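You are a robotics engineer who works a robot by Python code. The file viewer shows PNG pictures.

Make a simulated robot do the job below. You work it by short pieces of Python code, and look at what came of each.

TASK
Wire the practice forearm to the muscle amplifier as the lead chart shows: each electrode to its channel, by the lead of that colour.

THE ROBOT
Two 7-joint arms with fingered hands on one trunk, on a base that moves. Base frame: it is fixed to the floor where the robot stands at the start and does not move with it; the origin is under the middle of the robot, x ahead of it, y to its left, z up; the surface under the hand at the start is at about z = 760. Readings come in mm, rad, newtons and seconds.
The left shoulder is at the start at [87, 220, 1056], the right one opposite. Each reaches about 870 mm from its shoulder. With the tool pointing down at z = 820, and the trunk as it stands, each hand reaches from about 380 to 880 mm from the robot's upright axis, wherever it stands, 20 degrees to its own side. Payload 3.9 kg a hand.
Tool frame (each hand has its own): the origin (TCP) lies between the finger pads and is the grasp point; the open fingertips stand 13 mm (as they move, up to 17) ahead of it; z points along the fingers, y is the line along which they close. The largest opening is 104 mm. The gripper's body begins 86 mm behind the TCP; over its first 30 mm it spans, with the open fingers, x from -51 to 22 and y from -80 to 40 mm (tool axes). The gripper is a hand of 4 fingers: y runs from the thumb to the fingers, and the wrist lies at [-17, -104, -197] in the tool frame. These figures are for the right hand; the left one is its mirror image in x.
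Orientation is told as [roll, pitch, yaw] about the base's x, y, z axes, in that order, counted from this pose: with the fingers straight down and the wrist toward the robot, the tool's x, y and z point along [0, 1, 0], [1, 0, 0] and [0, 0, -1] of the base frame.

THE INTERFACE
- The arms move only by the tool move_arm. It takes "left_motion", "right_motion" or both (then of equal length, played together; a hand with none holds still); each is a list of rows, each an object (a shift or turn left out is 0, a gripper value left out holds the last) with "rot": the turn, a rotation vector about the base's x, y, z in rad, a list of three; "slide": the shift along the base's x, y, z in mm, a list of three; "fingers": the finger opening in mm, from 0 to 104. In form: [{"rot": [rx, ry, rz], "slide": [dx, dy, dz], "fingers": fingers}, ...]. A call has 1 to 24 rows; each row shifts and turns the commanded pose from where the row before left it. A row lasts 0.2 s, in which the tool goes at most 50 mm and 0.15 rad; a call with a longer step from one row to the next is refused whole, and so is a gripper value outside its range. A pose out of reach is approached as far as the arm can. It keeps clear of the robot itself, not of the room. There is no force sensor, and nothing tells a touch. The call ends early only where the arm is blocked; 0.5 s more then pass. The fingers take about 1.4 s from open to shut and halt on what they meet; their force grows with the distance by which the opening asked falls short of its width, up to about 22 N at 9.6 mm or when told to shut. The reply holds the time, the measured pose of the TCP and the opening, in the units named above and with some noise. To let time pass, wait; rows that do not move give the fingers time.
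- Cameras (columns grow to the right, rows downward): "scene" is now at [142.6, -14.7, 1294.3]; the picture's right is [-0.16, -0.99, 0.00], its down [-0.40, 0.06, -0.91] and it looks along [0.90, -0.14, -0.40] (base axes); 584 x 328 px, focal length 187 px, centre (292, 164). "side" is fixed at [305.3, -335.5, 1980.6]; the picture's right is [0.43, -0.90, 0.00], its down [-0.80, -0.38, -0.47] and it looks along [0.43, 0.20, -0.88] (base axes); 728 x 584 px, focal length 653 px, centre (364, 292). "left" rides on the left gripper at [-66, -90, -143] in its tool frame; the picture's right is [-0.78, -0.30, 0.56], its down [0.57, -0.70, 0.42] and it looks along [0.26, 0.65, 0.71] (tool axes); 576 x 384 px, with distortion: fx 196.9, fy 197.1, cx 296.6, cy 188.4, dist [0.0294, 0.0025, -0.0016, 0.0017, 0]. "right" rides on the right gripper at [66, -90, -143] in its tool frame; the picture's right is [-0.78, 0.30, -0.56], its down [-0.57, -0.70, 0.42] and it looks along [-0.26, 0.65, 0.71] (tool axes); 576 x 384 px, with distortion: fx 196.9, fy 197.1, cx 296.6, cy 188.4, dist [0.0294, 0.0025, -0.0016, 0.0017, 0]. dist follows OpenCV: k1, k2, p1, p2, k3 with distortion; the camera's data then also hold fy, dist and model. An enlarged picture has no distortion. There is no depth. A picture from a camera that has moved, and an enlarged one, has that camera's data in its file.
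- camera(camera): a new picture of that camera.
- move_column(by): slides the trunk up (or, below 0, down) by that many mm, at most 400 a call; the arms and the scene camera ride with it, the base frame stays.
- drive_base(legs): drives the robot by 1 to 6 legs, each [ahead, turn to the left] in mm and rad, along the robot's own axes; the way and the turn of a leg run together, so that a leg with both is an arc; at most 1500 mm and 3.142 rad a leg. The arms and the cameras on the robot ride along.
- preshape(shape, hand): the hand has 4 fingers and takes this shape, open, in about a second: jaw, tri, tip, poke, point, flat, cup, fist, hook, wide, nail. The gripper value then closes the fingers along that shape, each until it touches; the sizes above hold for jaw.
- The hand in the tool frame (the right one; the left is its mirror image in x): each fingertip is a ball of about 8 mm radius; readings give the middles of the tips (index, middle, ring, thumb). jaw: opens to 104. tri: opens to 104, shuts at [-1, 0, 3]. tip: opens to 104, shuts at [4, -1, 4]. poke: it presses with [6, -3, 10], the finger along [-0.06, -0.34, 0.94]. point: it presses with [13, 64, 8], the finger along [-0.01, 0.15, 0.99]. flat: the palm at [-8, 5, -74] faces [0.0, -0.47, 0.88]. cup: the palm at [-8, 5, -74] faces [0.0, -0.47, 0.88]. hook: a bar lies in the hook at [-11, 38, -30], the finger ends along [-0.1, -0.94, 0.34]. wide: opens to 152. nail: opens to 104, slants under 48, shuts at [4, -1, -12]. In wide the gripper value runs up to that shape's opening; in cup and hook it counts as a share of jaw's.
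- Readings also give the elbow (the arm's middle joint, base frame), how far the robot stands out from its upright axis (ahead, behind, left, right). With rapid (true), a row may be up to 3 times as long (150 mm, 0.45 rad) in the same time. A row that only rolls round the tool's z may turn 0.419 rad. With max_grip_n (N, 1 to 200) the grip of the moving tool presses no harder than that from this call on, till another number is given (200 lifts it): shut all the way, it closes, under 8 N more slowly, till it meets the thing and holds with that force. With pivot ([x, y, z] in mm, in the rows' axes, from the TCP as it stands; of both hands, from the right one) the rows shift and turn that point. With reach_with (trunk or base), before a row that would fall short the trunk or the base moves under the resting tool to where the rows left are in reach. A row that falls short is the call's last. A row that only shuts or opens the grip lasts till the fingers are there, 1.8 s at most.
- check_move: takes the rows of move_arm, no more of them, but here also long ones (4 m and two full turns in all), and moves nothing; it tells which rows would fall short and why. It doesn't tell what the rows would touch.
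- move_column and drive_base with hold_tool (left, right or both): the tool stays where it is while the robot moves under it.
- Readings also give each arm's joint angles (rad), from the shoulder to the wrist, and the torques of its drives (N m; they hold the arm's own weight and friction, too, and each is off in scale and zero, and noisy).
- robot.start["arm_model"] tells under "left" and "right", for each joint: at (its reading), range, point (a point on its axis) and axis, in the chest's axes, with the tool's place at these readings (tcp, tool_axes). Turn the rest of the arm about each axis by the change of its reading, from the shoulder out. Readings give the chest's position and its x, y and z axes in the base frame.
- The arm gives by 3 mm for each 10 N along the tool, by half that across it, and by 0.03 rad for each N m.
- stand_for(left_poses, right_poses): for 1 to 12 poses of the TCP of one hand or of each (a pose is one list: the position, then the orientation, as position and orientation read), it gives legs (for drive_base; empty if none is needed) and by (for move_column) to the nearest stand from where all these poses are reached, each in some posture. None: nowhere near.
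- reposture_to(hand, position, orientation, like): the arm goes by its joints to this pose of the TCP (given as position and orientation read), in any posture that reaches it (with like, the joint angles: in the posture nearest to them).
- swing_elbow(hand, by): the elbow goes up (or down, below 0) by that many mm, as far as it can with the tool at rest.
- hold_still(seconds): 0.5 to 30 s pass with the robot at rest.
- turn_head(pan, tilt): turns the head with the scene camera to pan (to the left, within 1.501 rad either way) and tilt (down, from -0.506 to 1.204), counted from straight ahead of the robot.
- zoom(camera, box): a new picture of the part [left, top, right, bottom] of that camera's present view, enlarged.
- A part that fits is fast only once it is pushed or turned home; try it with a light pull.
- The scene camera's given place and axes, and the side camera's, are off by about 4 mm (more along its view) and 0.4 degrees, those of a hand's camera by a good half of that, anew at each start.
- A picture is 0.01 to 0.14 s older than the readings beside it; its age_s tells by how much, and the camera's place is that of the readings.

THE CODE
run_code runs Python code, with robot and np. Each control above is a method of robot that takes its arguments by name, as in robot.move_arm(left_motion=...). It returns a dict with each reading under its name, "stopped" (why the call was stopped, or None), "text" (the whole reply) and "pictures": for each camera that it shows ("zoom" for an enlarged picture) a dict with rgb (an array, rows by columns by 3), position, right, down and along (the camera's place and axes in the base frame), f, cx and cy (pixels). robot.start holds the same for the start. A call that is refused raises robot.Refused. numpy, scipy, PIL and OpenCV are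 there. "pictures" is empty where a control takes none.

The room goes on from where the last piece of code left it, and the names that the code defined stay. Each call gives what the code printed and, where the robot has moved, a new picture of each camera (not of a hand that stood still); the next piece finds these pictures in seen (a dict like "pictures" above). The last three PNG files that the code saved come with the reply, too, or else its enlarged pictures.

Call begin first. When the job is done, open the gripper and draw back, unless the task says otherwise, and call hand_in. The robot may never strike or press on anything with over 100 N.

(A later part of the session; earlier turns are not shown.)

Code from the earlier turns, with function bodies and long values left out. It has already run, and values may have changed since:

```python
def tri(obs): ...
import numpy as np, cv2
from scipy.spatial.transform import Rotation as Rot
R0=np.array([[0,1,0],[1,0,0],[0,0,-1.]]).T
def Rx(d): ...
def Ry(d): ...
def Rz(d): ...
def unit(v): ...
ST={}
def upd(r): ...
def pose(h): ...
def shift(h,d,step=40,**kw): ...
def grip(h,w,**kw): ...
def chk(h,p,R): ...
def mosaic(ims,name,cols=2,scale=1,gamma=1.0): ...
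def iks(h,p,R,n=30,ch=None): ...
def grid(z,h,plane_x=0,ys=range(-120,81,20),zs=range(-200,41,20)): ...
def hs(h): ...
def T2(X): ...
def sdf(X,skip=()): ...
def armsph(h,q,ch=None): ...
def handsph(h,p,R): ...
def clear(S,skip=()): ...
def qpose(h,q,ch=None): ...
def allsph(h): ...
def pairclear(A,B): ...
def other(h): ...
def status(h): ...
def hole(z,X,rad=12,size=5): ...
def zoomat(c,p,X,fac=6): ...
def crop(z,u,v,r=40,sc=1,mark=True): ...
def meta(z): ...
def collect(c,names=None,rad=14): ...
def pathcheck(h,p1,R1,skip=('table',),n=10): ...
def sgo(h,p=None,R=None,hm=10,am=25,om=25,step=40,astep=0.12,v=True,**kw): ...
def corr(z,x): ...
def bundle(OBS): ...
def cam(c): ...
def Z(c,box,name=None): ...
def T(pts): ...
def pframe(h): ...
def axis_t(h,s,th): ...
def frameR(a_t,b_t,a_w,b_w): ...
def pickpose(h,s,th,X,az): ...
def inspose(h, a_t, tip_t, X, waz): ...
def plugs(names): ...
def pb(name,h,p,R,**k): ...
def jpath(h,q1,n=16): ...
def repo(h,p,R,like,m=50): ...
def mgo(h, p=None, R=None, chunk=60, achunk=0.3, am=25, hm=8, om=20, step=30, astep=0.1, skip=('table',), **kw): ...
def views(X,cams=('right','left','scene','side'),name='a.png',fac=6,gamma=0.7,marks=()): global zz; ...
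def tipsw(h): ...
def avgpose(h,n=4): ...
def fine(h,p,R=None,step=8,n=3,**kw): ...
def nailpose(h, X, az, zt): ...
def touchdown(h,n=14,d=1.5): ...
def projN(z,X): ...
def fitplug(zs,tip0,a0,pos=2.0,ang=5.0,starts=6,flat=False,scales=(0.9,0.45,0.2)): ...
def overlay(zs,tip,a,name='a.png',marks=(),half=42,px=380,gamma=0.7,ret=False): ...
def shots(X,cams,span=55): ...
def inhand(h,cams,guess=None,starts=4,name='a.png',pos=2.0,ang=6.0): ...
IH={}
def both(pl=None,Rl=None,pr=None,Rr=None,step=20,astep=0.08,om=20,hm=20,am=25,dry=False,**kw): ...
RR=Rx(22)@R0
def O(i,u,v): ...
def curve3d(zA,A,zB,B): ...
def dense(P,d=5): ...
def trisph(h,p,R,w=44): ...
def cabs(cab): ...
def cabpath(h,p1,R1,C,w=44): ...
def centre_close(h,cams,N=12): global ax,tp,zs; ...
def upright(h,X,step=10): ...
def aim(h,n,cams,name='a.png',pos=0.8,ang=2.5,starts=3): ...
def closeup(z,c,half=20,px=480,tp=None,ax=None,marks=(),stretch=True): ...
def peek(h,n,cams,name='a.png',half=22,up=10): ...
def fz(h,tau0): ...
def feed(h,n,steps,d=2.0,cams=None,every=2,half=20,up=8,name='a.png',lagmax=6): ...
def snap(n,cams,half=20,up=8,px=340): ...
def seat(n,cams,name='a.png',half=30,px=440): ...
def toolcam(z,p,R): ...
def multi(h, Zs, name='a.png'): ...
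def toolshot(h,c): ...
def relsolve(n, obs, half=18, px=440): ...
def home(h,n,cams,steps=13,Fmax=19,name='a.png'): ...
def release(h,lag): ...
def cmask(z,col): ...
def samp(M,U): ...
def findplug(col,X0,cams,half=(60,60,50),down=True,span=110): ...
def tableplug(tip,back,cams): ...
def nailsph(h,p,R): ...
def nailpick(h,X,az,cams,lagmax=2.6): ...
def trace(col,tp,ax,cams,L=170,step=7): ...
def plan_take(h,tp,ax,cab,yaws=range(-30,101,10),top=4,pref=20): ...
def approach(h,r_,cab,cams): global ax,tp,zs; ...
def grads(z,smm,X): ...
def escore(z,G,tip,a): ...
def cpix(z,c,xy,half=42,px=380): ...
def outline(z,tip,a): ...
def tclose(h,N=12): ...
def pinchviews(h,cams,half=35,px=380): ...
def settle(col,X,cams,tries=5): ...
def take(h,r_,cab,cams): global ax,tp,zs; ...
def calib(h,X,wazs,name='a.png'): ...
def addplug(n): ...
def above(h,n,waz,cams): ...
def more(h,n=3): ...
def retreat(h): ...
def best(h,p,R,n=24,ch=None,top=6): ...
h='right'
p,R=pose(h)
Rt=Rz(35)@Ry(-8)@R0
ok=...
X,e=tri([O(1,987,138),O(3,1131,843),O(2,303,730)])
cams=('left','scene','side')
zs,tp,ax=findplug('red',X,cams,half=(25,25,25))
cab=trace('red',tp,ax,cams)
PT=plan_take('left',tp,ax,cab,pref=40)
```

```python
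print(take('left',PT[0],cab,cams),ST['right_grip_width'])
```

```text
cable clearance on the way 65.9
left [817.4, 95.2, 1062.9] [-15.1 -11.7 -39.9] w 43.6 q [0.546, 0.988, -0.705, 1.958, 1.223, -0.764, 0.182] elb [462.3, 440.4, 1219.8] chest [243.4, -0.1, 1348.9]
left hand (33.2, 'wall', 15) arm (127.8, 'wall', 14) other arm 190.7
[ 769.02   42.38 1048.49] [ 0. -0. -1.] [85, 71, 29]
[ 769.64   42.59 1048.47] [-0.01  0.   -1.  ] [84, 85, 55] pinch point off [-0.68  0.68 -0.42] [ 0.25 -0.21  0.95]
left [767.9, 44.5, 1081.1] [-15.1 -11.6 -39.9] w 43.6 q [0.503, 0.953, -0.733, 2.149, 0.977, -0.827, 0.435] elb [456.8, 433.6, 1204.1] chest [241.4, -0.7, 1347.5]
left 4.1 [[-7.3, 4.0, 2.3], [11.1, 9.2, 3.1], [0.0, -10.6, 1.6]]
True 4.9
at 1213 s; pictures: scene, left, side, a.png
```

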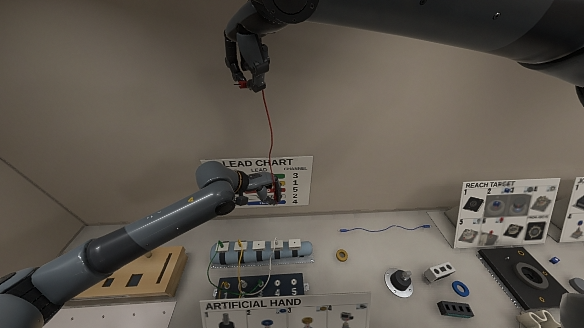

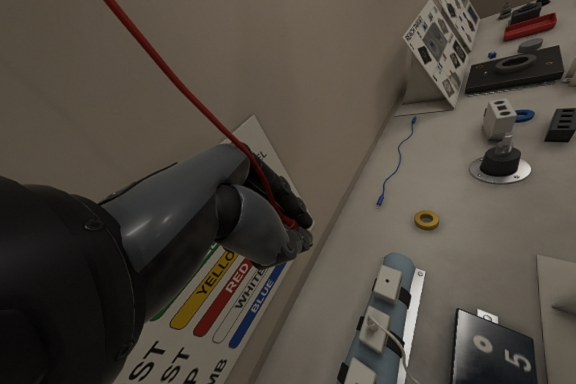

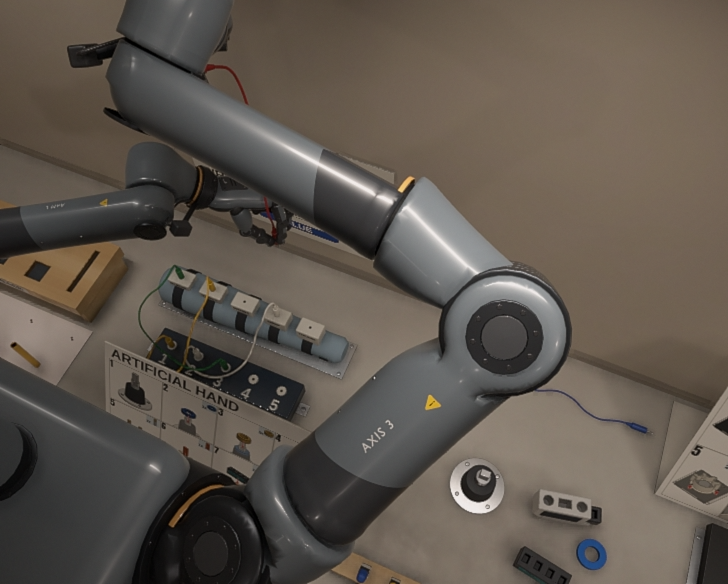

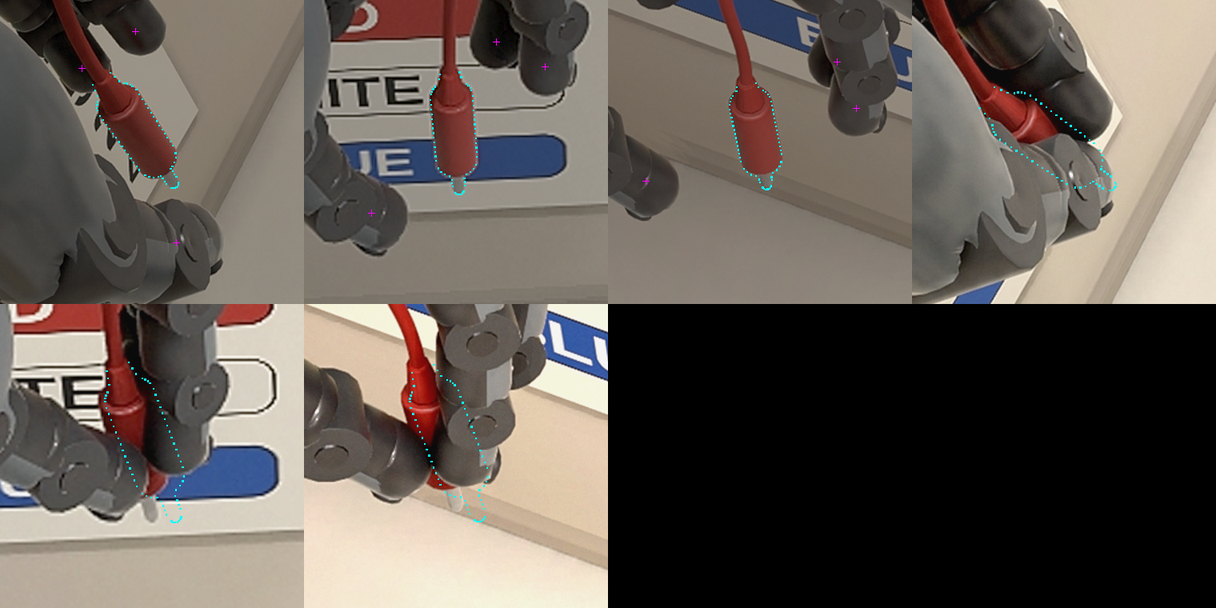

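```python
shift('right',[0,0,-20],step=8)
grip('left',0,max_grip_n=20);upd(robot.hold_still(seconds=2));grip('left',0,max_grip_n=12);upd(robot.hold_still(seconds=1))
print(ST['left_grip_width'],np.array(ST['left_fingertips'])[[0,1,3]].tolist())
p,R=avgpose('left',2);zs=shots(p+R@np.array([2,-3,10.]),('left','scene','side'))
t_,a_,sc=fitplug(zs,p+R@np.array([4,-6,31.]),R@unit([0.1,-0.25,1]),starts=8,pos=2.5,ang=7);print(R.T@(t_-p),R.T@a_,sc)
mosaic([closeup(z,p+R@np.array([2,-3,10.]),32,420,t_,a_) for z in zs],'a.png',cols=3)
```

```text
0.7 [[-7.1, -0.8, 1.6], [10.7, 10.6, 5.1], [-0.4, -9.2, 2.3]]
[ 4.53 -3.76 32.23] [ 0.09 -0.2   0.98] [17, 31, 19]
at 1219 s; pictures: scene, right, left, side, a.png
```

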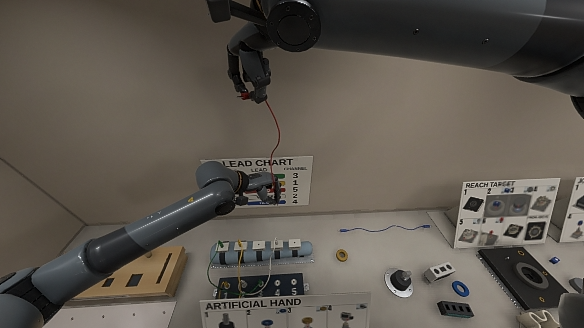

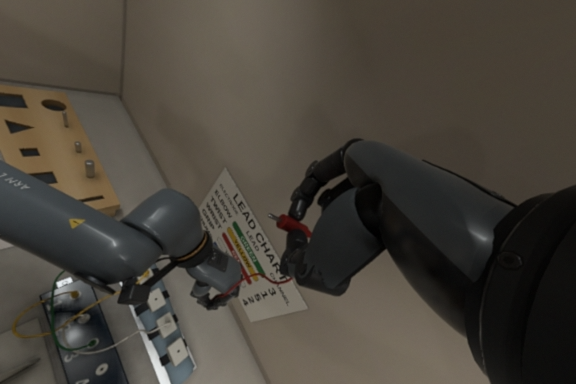

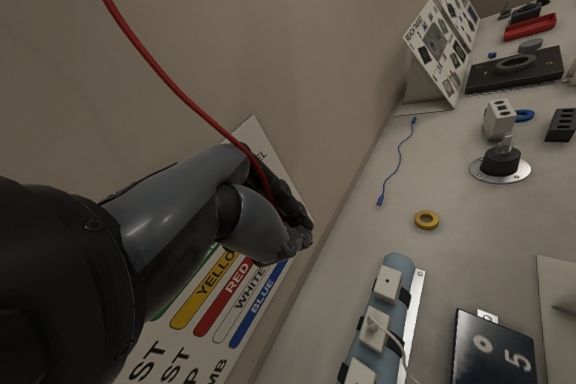

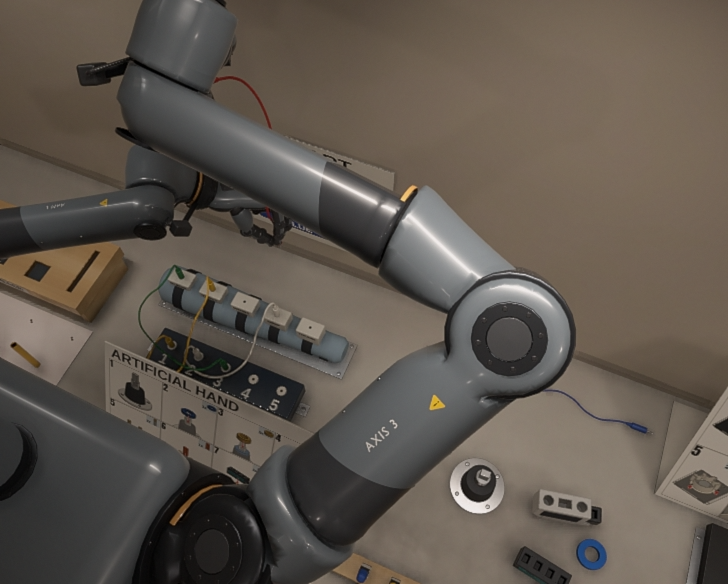

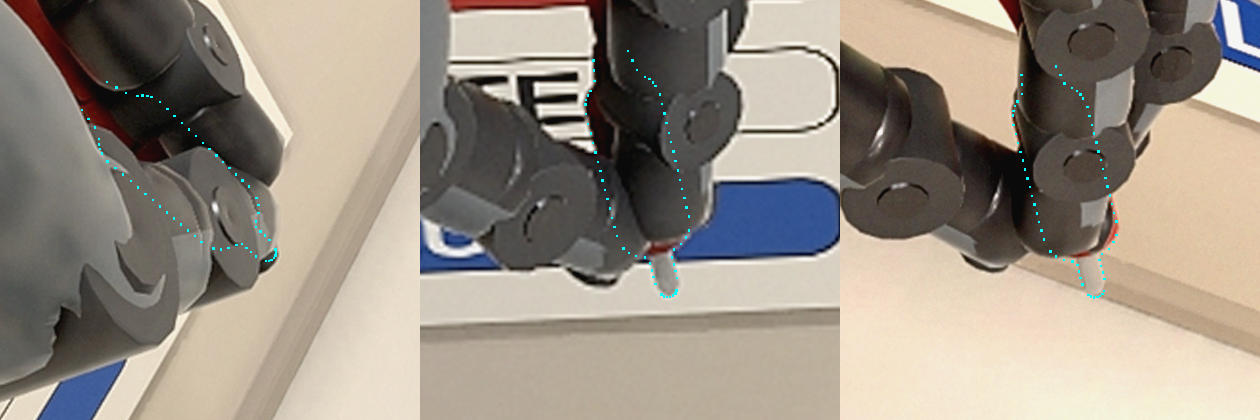

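```python
shift('right',[0,0,20],step=8);grip('left',44,max_grip_n=6);upd(robot.hold_still(seconds=14));print(ST['right_grip_width'])
X=np.array([770,43,1075.]);settle('red',X,('side',))
tp=np.array([769.6,42.6,1048.5]);ax=np.array([0,0,-1.]);zs=shots(tp-20*ax,cams);tp,ax,sc=fitplug(zs,tp,ax,starts=6,pos=3,ang=4)
p,R=avgpose('left',2);print(tp,ax,sc,R.T@(tp-30*ax-p),R.T@ax);overlay(zs,tp,ax,marks=tipsw('left')[[0,1,3]])
```

```text
5.0
swing [0.02 0.07]
[ 767.8    43.21 1048.44] [-0.06 -0.01 -1.  ] [81, 93, 68] [1.23 1.4  2.79] [ 0.2  -0.24  0.95]
at 1238 s; pictures: scene, right, left, side, a.png
```

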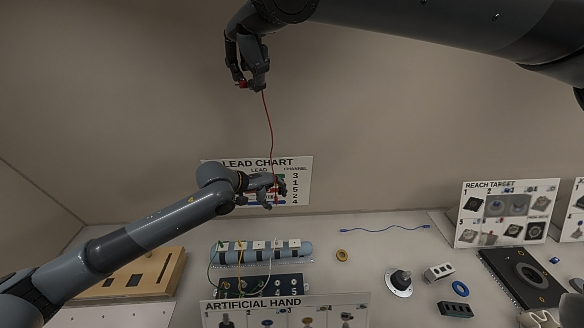

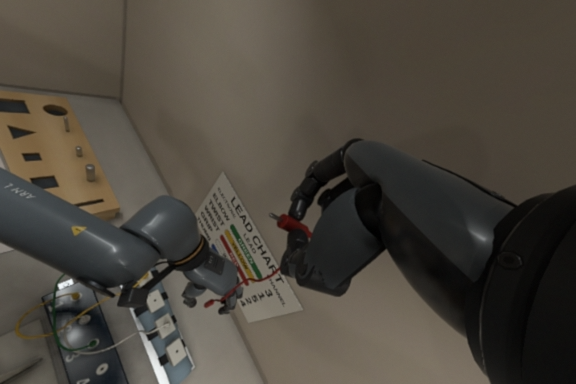

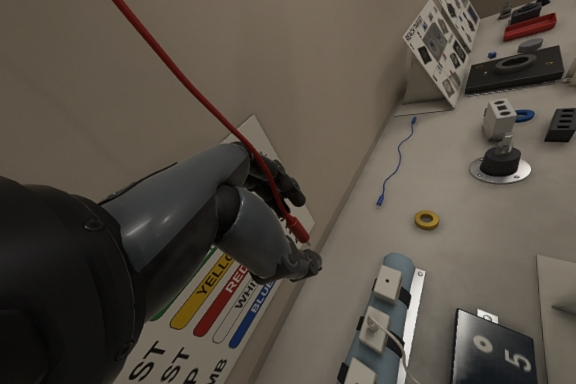

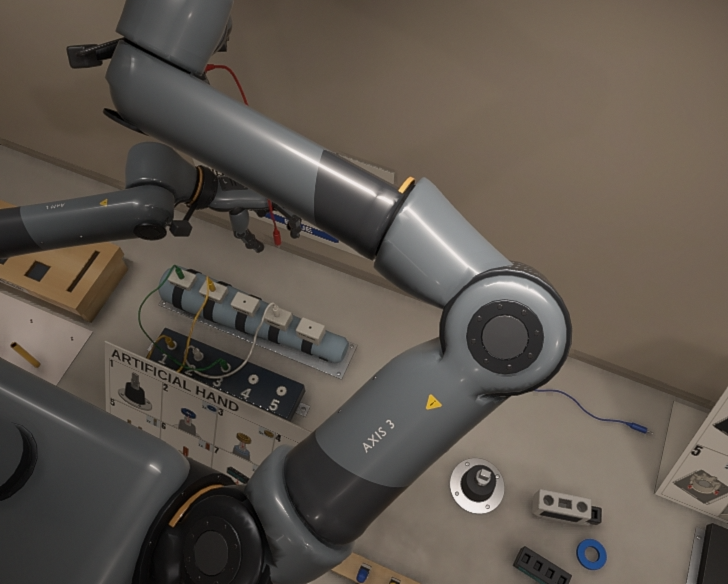

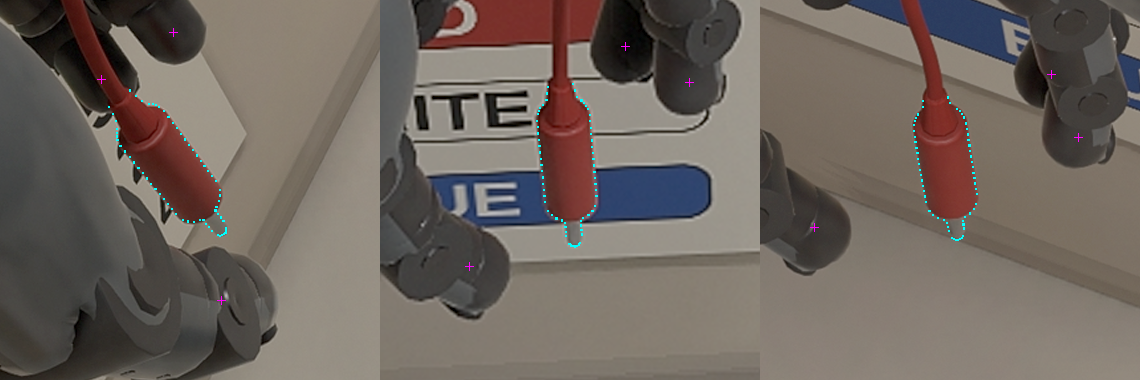

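```python
c_=tp-30*ax;Rn=Rot.from_rotvec(np.radians(5)*R[:,0]).as_matrix()@R
if (Rn.T@ax)[1]<(R.T@ax)[1]: Rn=Rot.from_rotvec(-np.radians(5)*R[:,0]).as_matrix()@R
CTL=np.array([0.2,1.5,3.5]);fine('left',c_-Rn@CTL,Rn,step=3);upd(robot.hold_still(seconds=3))
for k in range(2):
    zs=shots(tp-20*ax,cams);tp,ax,sc=fitplug(zs,tp,ax,starts=3,pos=1.5,ang=3);p,R=avgpose('left',3);e=R.T@(tp-30*ax-p)-CTL;print(e,R.T@ax,sc)
    if abs(e[0])<0.7 and np.linalg.norm(e)<2: break
    shift('left',R@e,step=3);upd(robot.hold_still(seconds=1))
ims=overlay(zs,tp,ax,marks=tipsw('left')[[0,1,3]],ret=True);tclose('left');ims+=pinchviews('left',cams);mosaic(ims,'a.png',cols=3);print(ST['right_grip_width'])
```

```text
[ 1.87  2.58 -0.47] [ 0.21 -0.16  0.97] [76, 92, 71]
[-1.98 -1.7   1.17] [ 0.21 -0.16  0.96] [66, 95, 67]
left 3.1 [[-6.7, 7.3, 3.4], [11.0, 8.7, 4.3], [0.3, -10.0, 1.1]]
5.0
at 1253 s; pictures: scene, left, side, a.png
```

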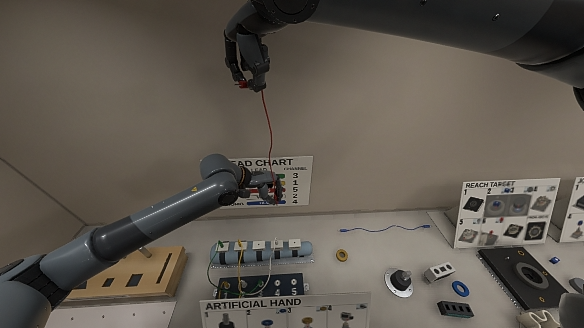

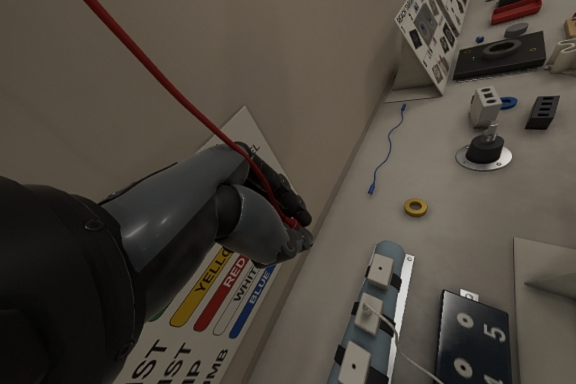

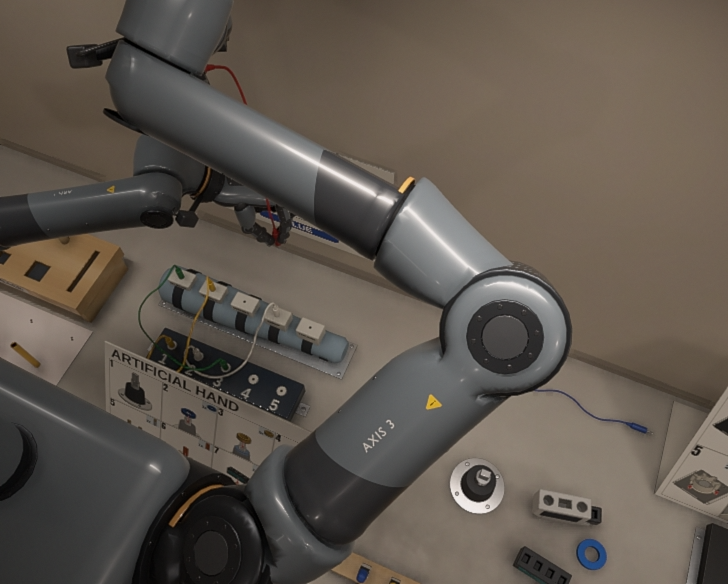

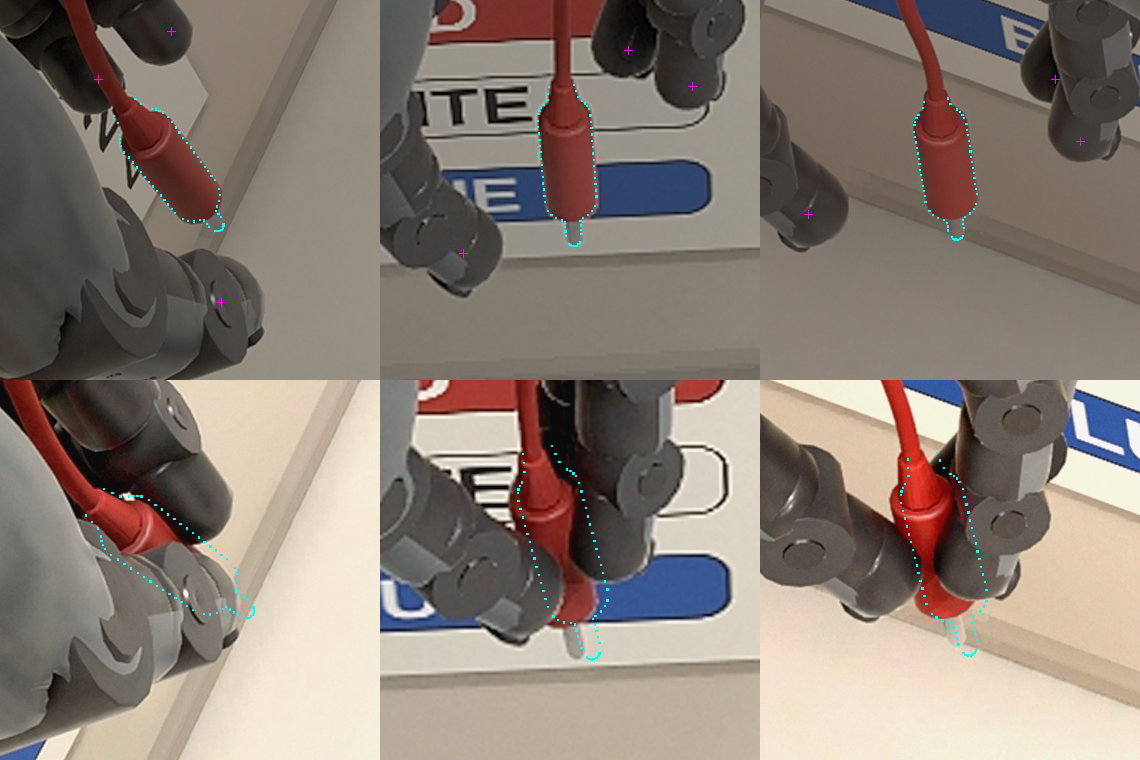

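```python
shift('right',[0,0,-10],step=8)
grip('left',0,max_grip_n=20)
for k in range(3):
    upd(robot.hold_still(seconds=1.5));print(ST['left_grip_width'],np.array(ST['left_fingertips'])[[0,1,3]].tolist())
grip('left',0,max_grip_n=12);upd(robot.hold_still(seconds=1))
print(ST['left_grip_width'],np.array(ST['left_fingertips'])[[0,1,3]].tolist(),ST['right_grip_width'])
p,R=avgpose('left',2);zs=shots(p+R@np.array([2,-3,10.]),('left','scene','side'))
t_,a_,sc=fitplug(zs,p+R@np.array([3,-3,33.]),R@unit([0.05,-0.15,1]),starts=8,pos=2.5,ang=7);print(R.T@(t_-p),R.T@a_,sc)
mosaic([closeup(z,p+R@np.array([2,-3,10.]),32,420,t_,a_) for z in zs],'a.png',cols=3)
```

```text
2.2 [[-6.8, 6.3, 4.1], [9.9, 7.6, 4.5], [-0.1, -10.2, 2.3]]
2.2 [[-6.8, 6.3, 4.1], [9.9, 7.6, 4.5], [-0.1, -10.2, 2.3]]
2.2 [[-6.8, 6.3, 4.1], [9.9, 7.6, 4.5], [-0.1, -10.2, 2.3]]
2.4 [[-6.8, 6.3, 4.1], [9.9, 7.6, 4.5], [-0.1, -10.2, 2.3]] 4.9
[ 5.7  -3.31 32.4 ] [ 0.11 -0.12  0.99] [24, 58, 43]
at 1262 s; pictures: scene, right, side, a.png
```

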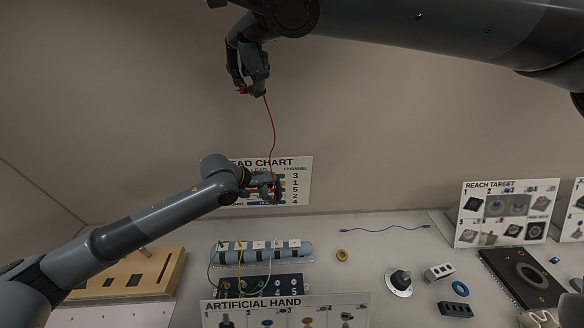

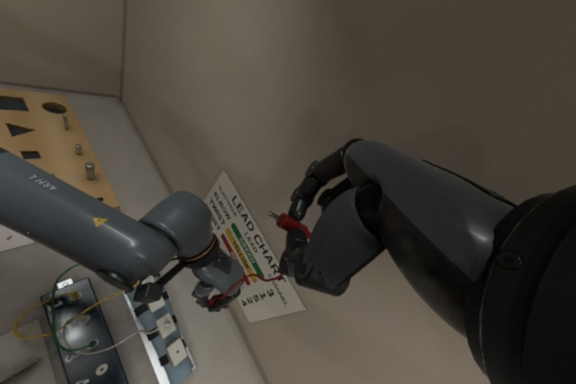

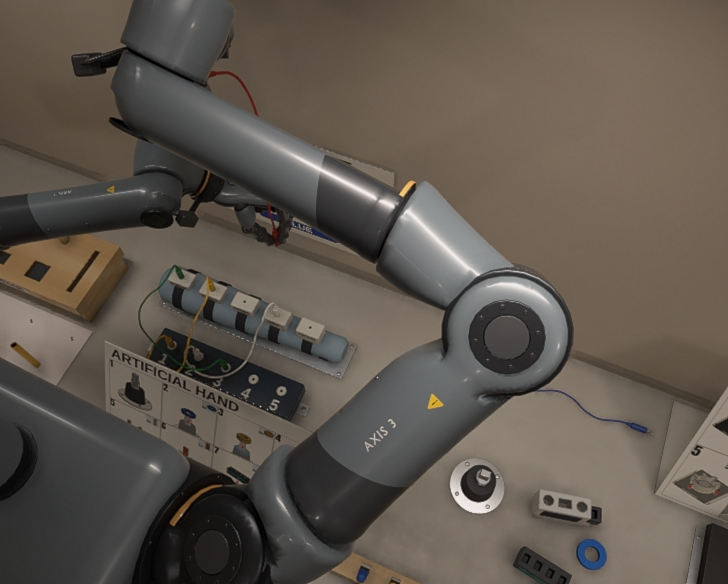

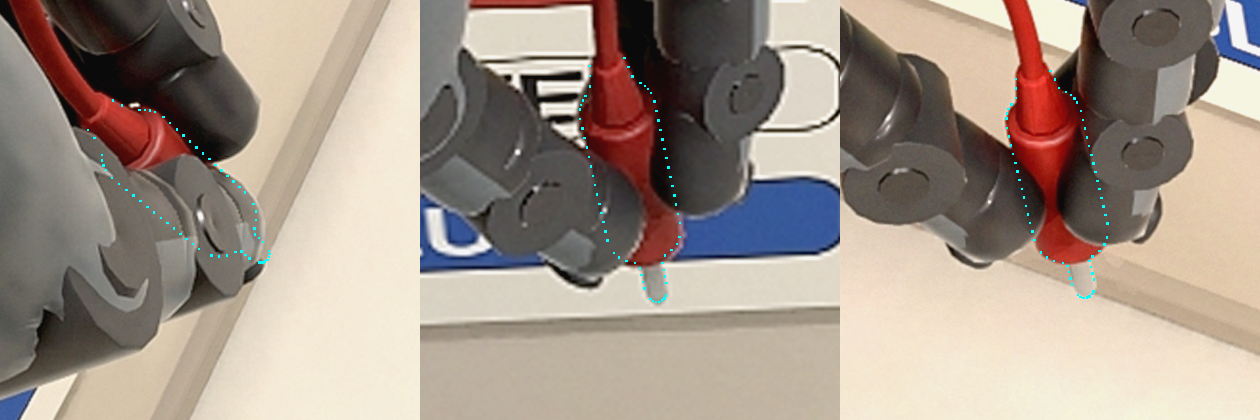

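```python
IH['left']=(R.T@(t_-p),R.T@a_)
RL=Rz(-20)@Rx(-15)@R0
seq=[([750,170,1115.],Rz(-30)@Rx(-18)@R0,[735,-10,1380.],Rz(60)@Ry(-8)@R0),
     ([750,215,1250.],RL,[725,-25,1250.],Rz(80)@Ry(-5)@R0),
     ([750,180,1375.],RL,[715,-20,1135.],Rz(85)@R0)]
for pl,Rl,pr,Rr in seq:
    ok=both(np.array(pl),Rl,np.array(pr),Rr,step=12,astep=0.06);print(ok,ST['left_grip_width'],ST['right_grip_width'])
    if not ok: break
views([740,80,1250],cams=('right','left','scene','side'),fac=2)
```

```text
left [749.7, 169.7, 1113.9] [-18.1   0.3 -30. ] w 2.4 q [0.401, 1.302, -0.485, 2.222, 1.374, -0.932, 0.443] elb [409.9, 489.2, 1284.2] chest [240.7, -0.7, 1349.0]
right [734.4, -12.0, 1379.0] [ 0.4 -7.9 60. ] w 5.0 q [1.653, 1.292, -1.023, 2.135, 1.871, -1.005, 0.281] elb [509.6, -427.5, 1466.8] chest [240.7, -0.7, 1349.0]
clear (80.3, 'wall', 15, 'left') (171.1, 'wall', 14, 'left') 147.2
True 2.4 5.0
left [749.6, 216.3, 1251.2] [-15.1  -0.3 -19.8] w 2.3 q [0.421, 1.55, -0.15, 2.278, 1.614, -1.072, 0.614] elb [381.1, 508.2, 1362.8] chest [240.3, 0.0, 1348.7]
right [725.2, -25.3, 1250.6] [-0.5 -4.9 80.2] w 5.0 q [1.421, 1.265, -1.089, 2.159, 1.957, -0.915, -0.23] elb [518.9, -433.9, 1416.7] chest [240.3, 0.0, 1348.7]
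clear (90.1, 'wall', 15, 'left') (183.2, 'wall', 14, 'right') 177.9
True 2.3 5.0
left [750.2, 179.9, 1375.1] [-14.7  -0.1 -19.9] w 2.3 q [0.946, 1.431, -0.278, 2.15, 1.728, -1.4, 0.738] elb [451.3, 483.3, 1381.6] chest [240.4, 0.4, 1347.0]
right [715.3, -19.6, 1133.9] [-0.1 -0.1 84.8] w 5.0 q [1.306, 1.154, -1.262, 2.164, 1.733, -0.834, -0.271] elb [536.8, -422.0, 1372.1] chest [240.4, 0.4, 1347.0]
clear (97.0, 'wall', 15, 'left') (180.3, 'wall', 14, 'right') 166.3
True 2.3 5.0
at 1270 s; pictures: scene, right, left, side, a.png
```

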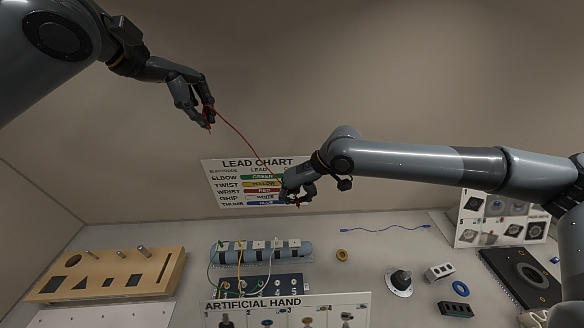

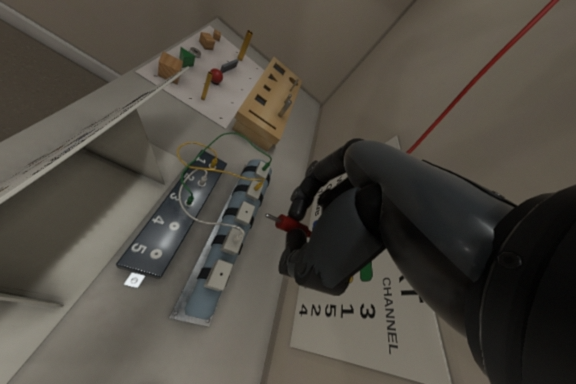

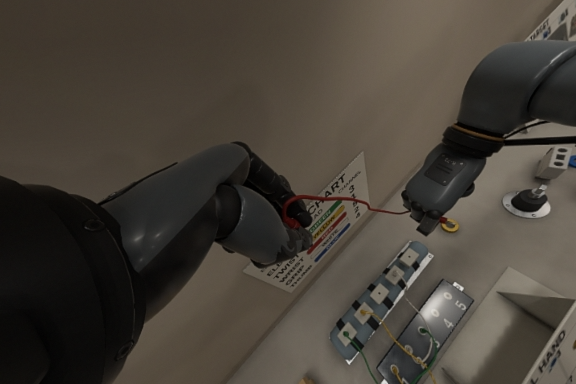

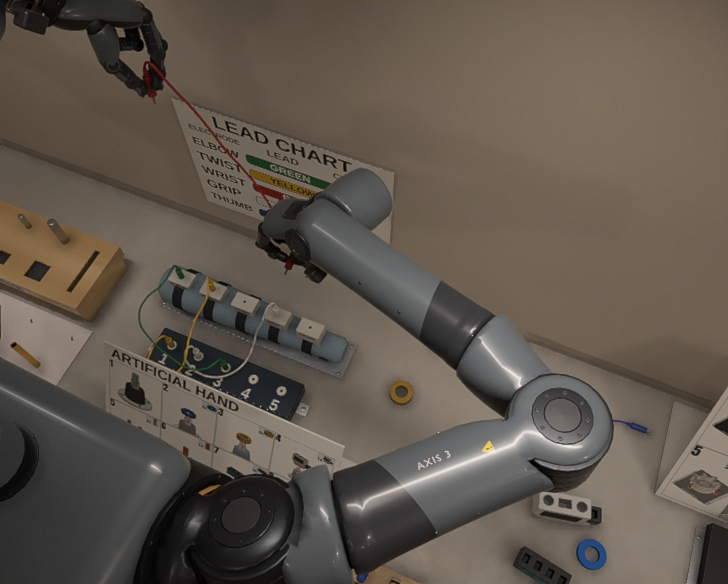

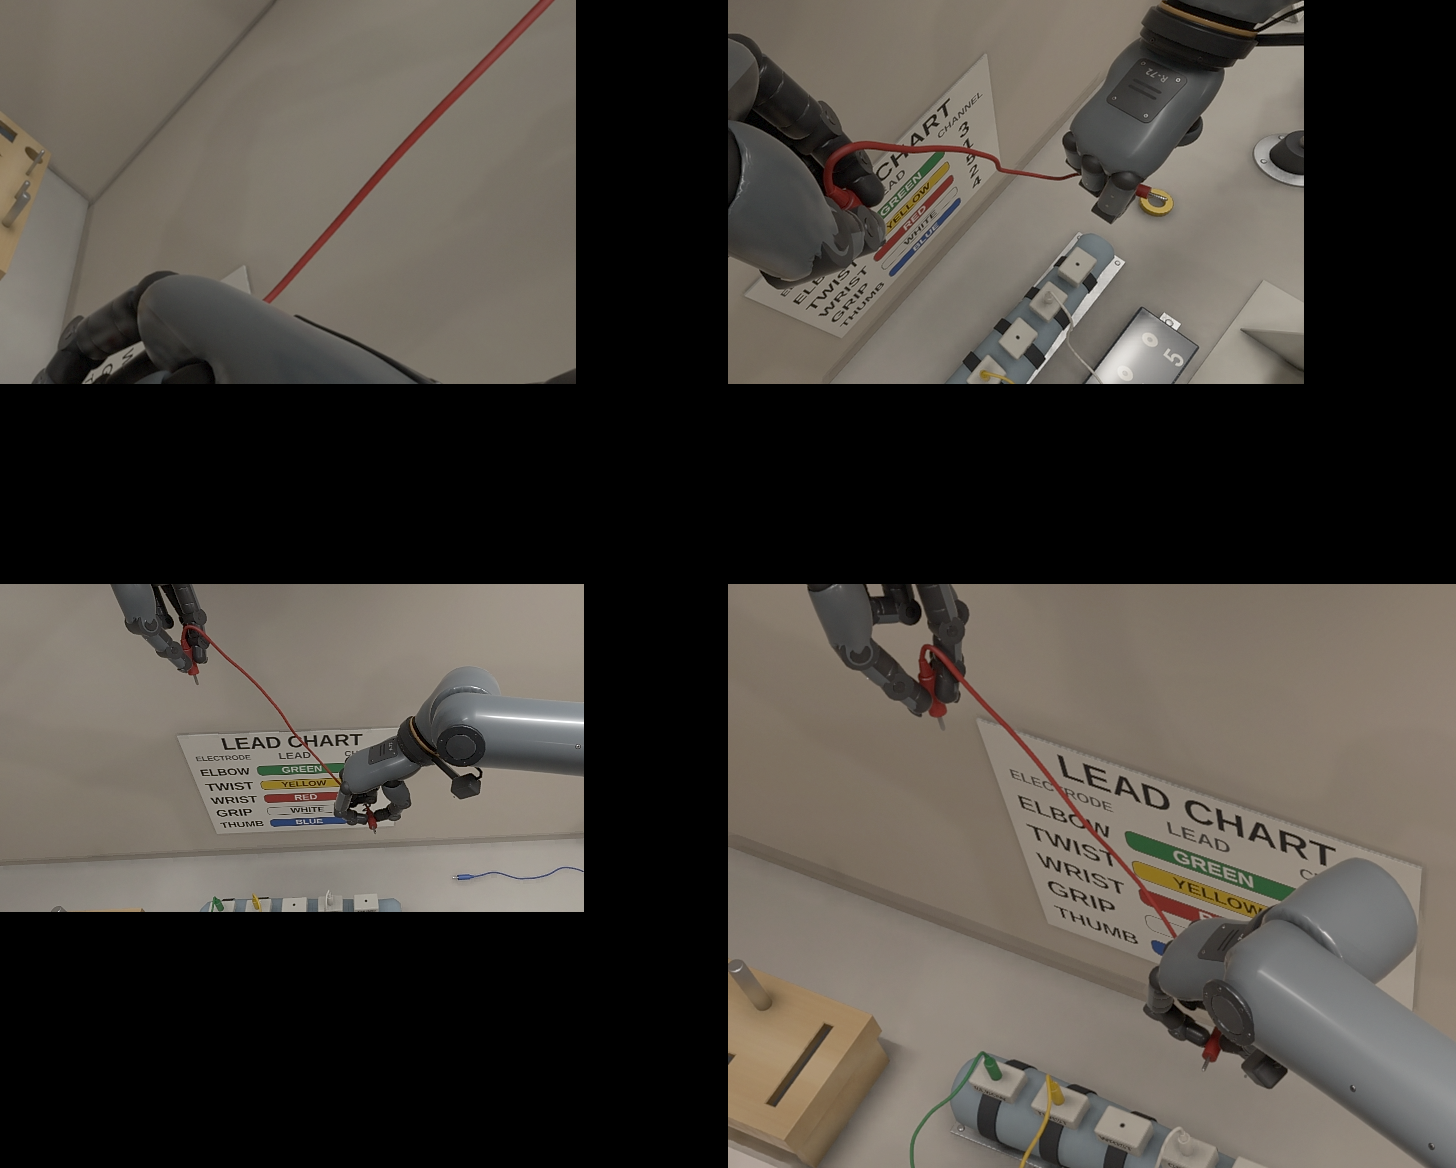

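```python
ok=both(np.array([755,125,1395.]),RL,np.array([700,55,1130.]),Rz(85)@R0,step=10,astep=0.06);print(ok,ST['left_grip_width'],ST['right_grip_width'])
views([740,80,1200],cams=('right','left','scene','side'),fac=2.5,name='b.png')
if ok:
    grip('right',40);upd(robot.hold_still(seconds=1.5))
    views([740,80,1130],cams=('right','left','scene','side'),fac=3)
```

```text
left [755.4, 124.7, 1396.6] [-15.    0.2 -20.1] w 2.3 q [1.148, 1.272, -0.421, 2.124, 1.641, -1.473, 0.871] elb [499.2, 456.1, 1386.1] chest [242.4, -0.5, 1349.4]
right [700.6, 55.6, 1130.2] [ 0.1  0.1 85.3] w 5.0 q [1.365, 0.944, -1.326, 2.119, 1.562, -0.815, -0.054] elb [575.9, -373.1, 1369.3] chest [242.4, -0.5, 1349.4]
clear (95.3, 'wall', 15, 'left') (182.3, 'wall', 14, 'right') 124.8
True 2.3 5.0
at 1279 s; pictures: scene, right, left, side, b.png, a.png
```

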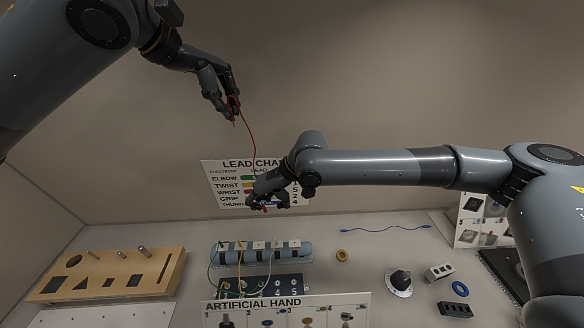

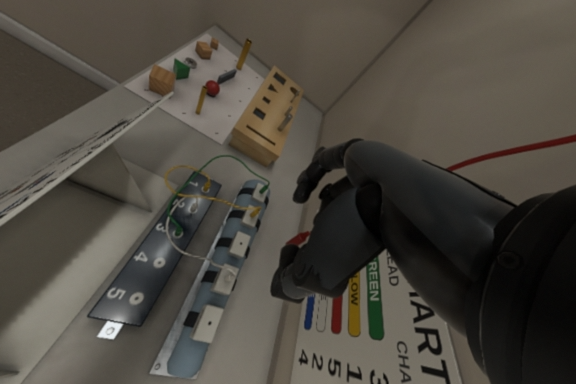

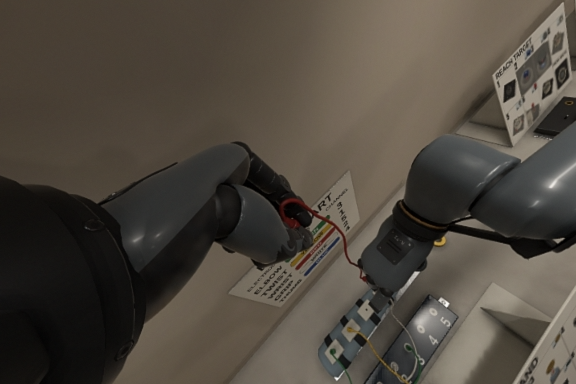

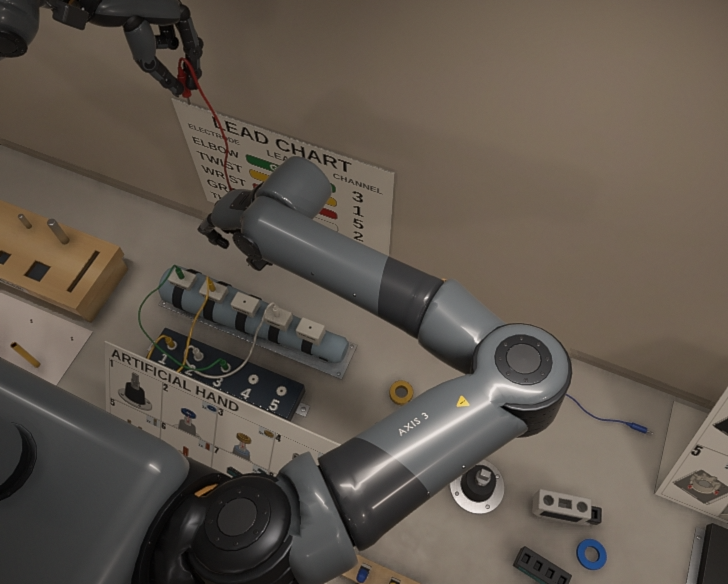

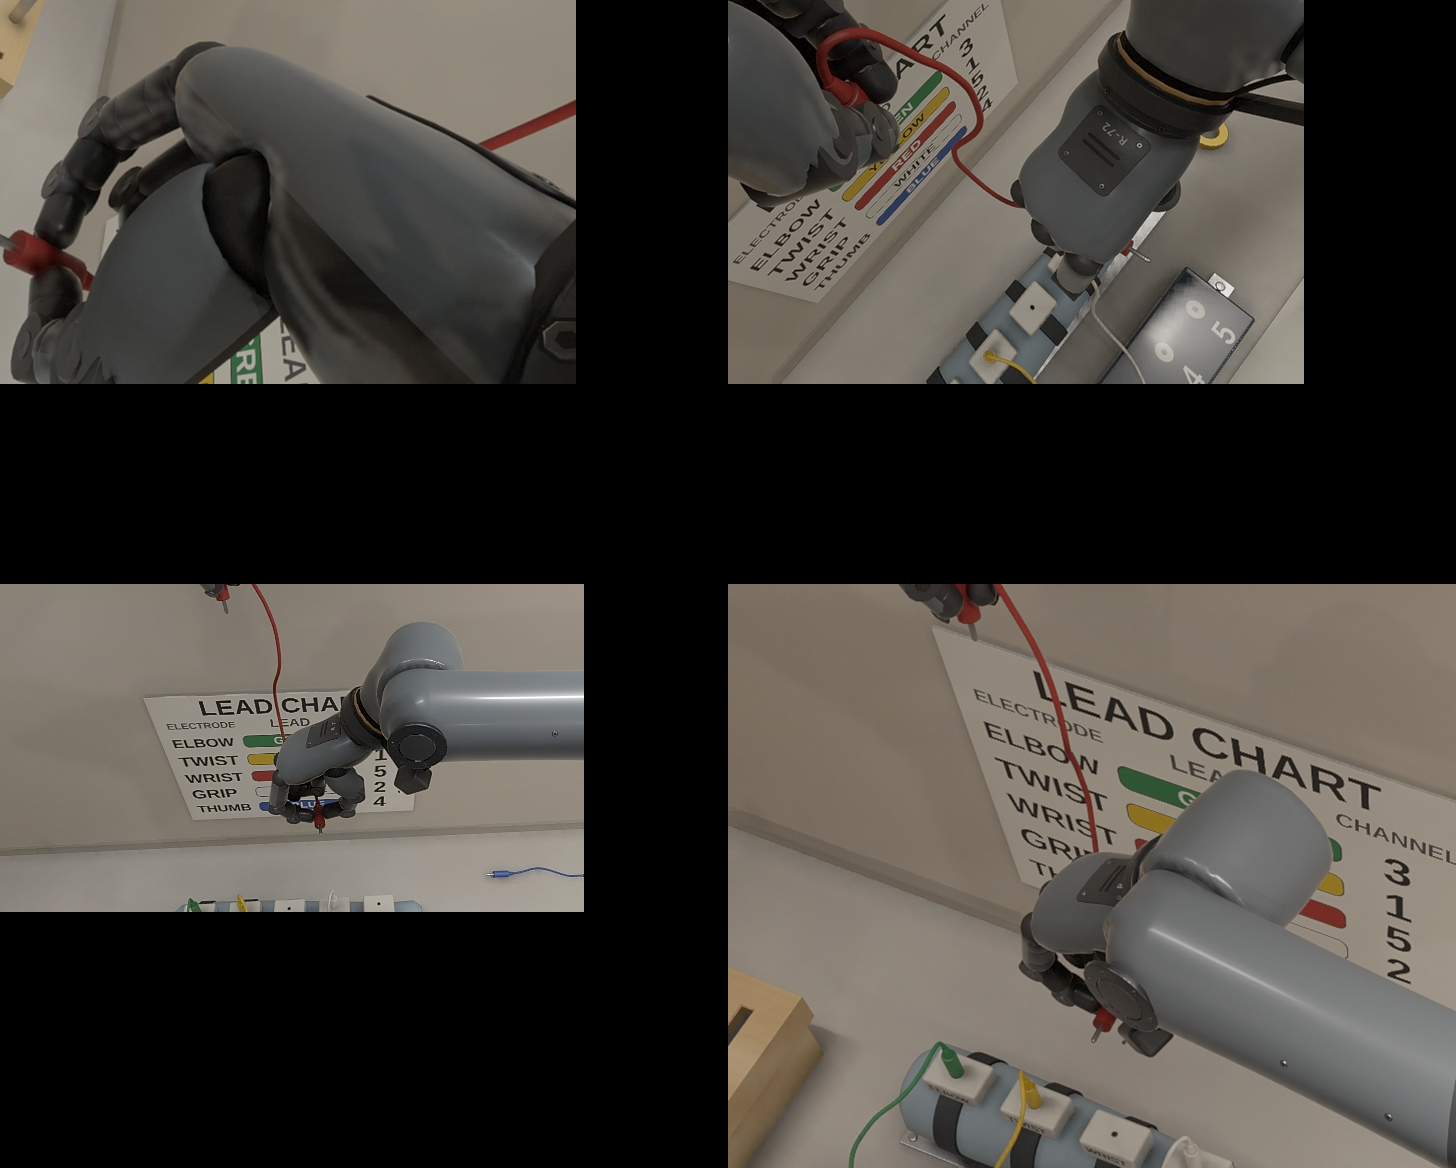

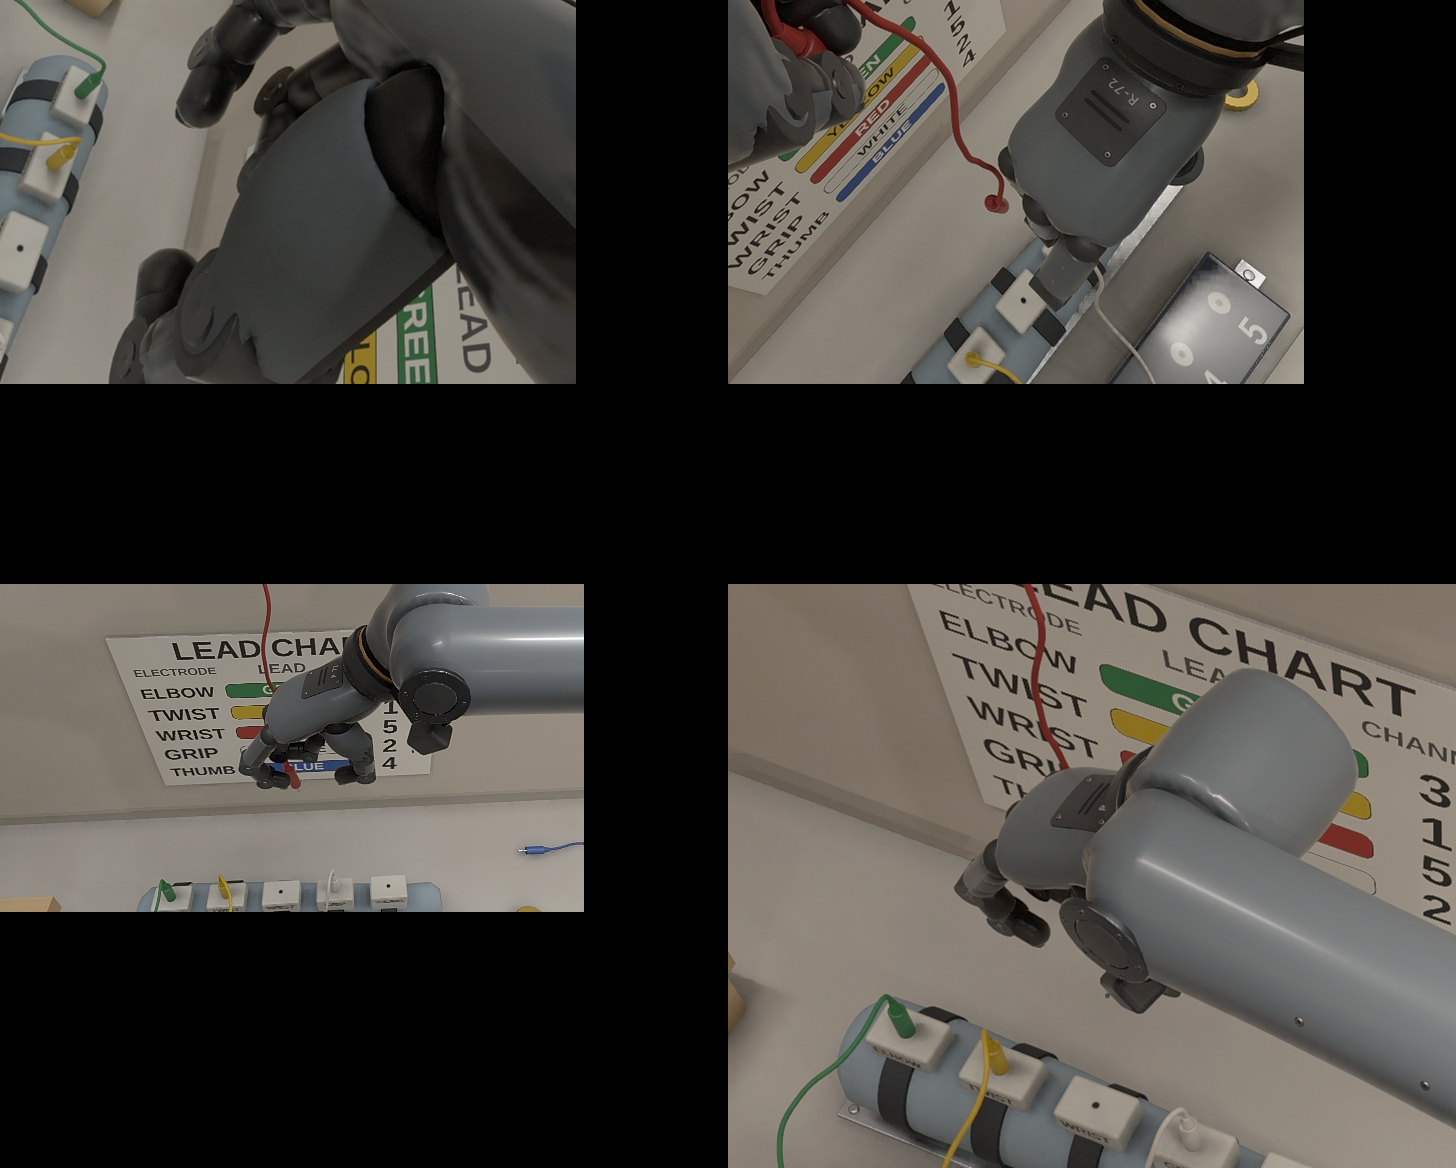

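```python
shift('right',[-10,-70,0],step=12)
mgo('right',np.array([735,-110,1090.]),RR,chunk=120,achunk=0.6)
upd(robot.preshape(shape='tri',hand='right'));grip('right',44)
shift('left',[-15,0,10],step=3);upd(robot.hold_still(seconds=30));print(ST['left_grip_width'],np.array(ST['left_fingertips'])[[0,1,3]].tolist())
views([745,90,1075],cams=('right','left','scene','side'),fac=4)
```

```text
right [733.7, -110.7, 1090.7] [22.3  0.3 -0.2] w 39.7 q [0.749, 1.403, -1.157, 2.405, 0.543, -0.841, 1.669] elb [436.2, -487.8, 1328.3] chest [241.7, -0.1, 1349.1]
right hand (144.6, 'wall', 2) arm (155.5, 'card', 13) other arm 256.0
1.8 [[-6.8, 6.3, 4.1], [9.9, 7.6, 4.5], [-0.6, -9.5, 3.0]]
at 1326 s; pictures: scene, right, left, side, a.png
```

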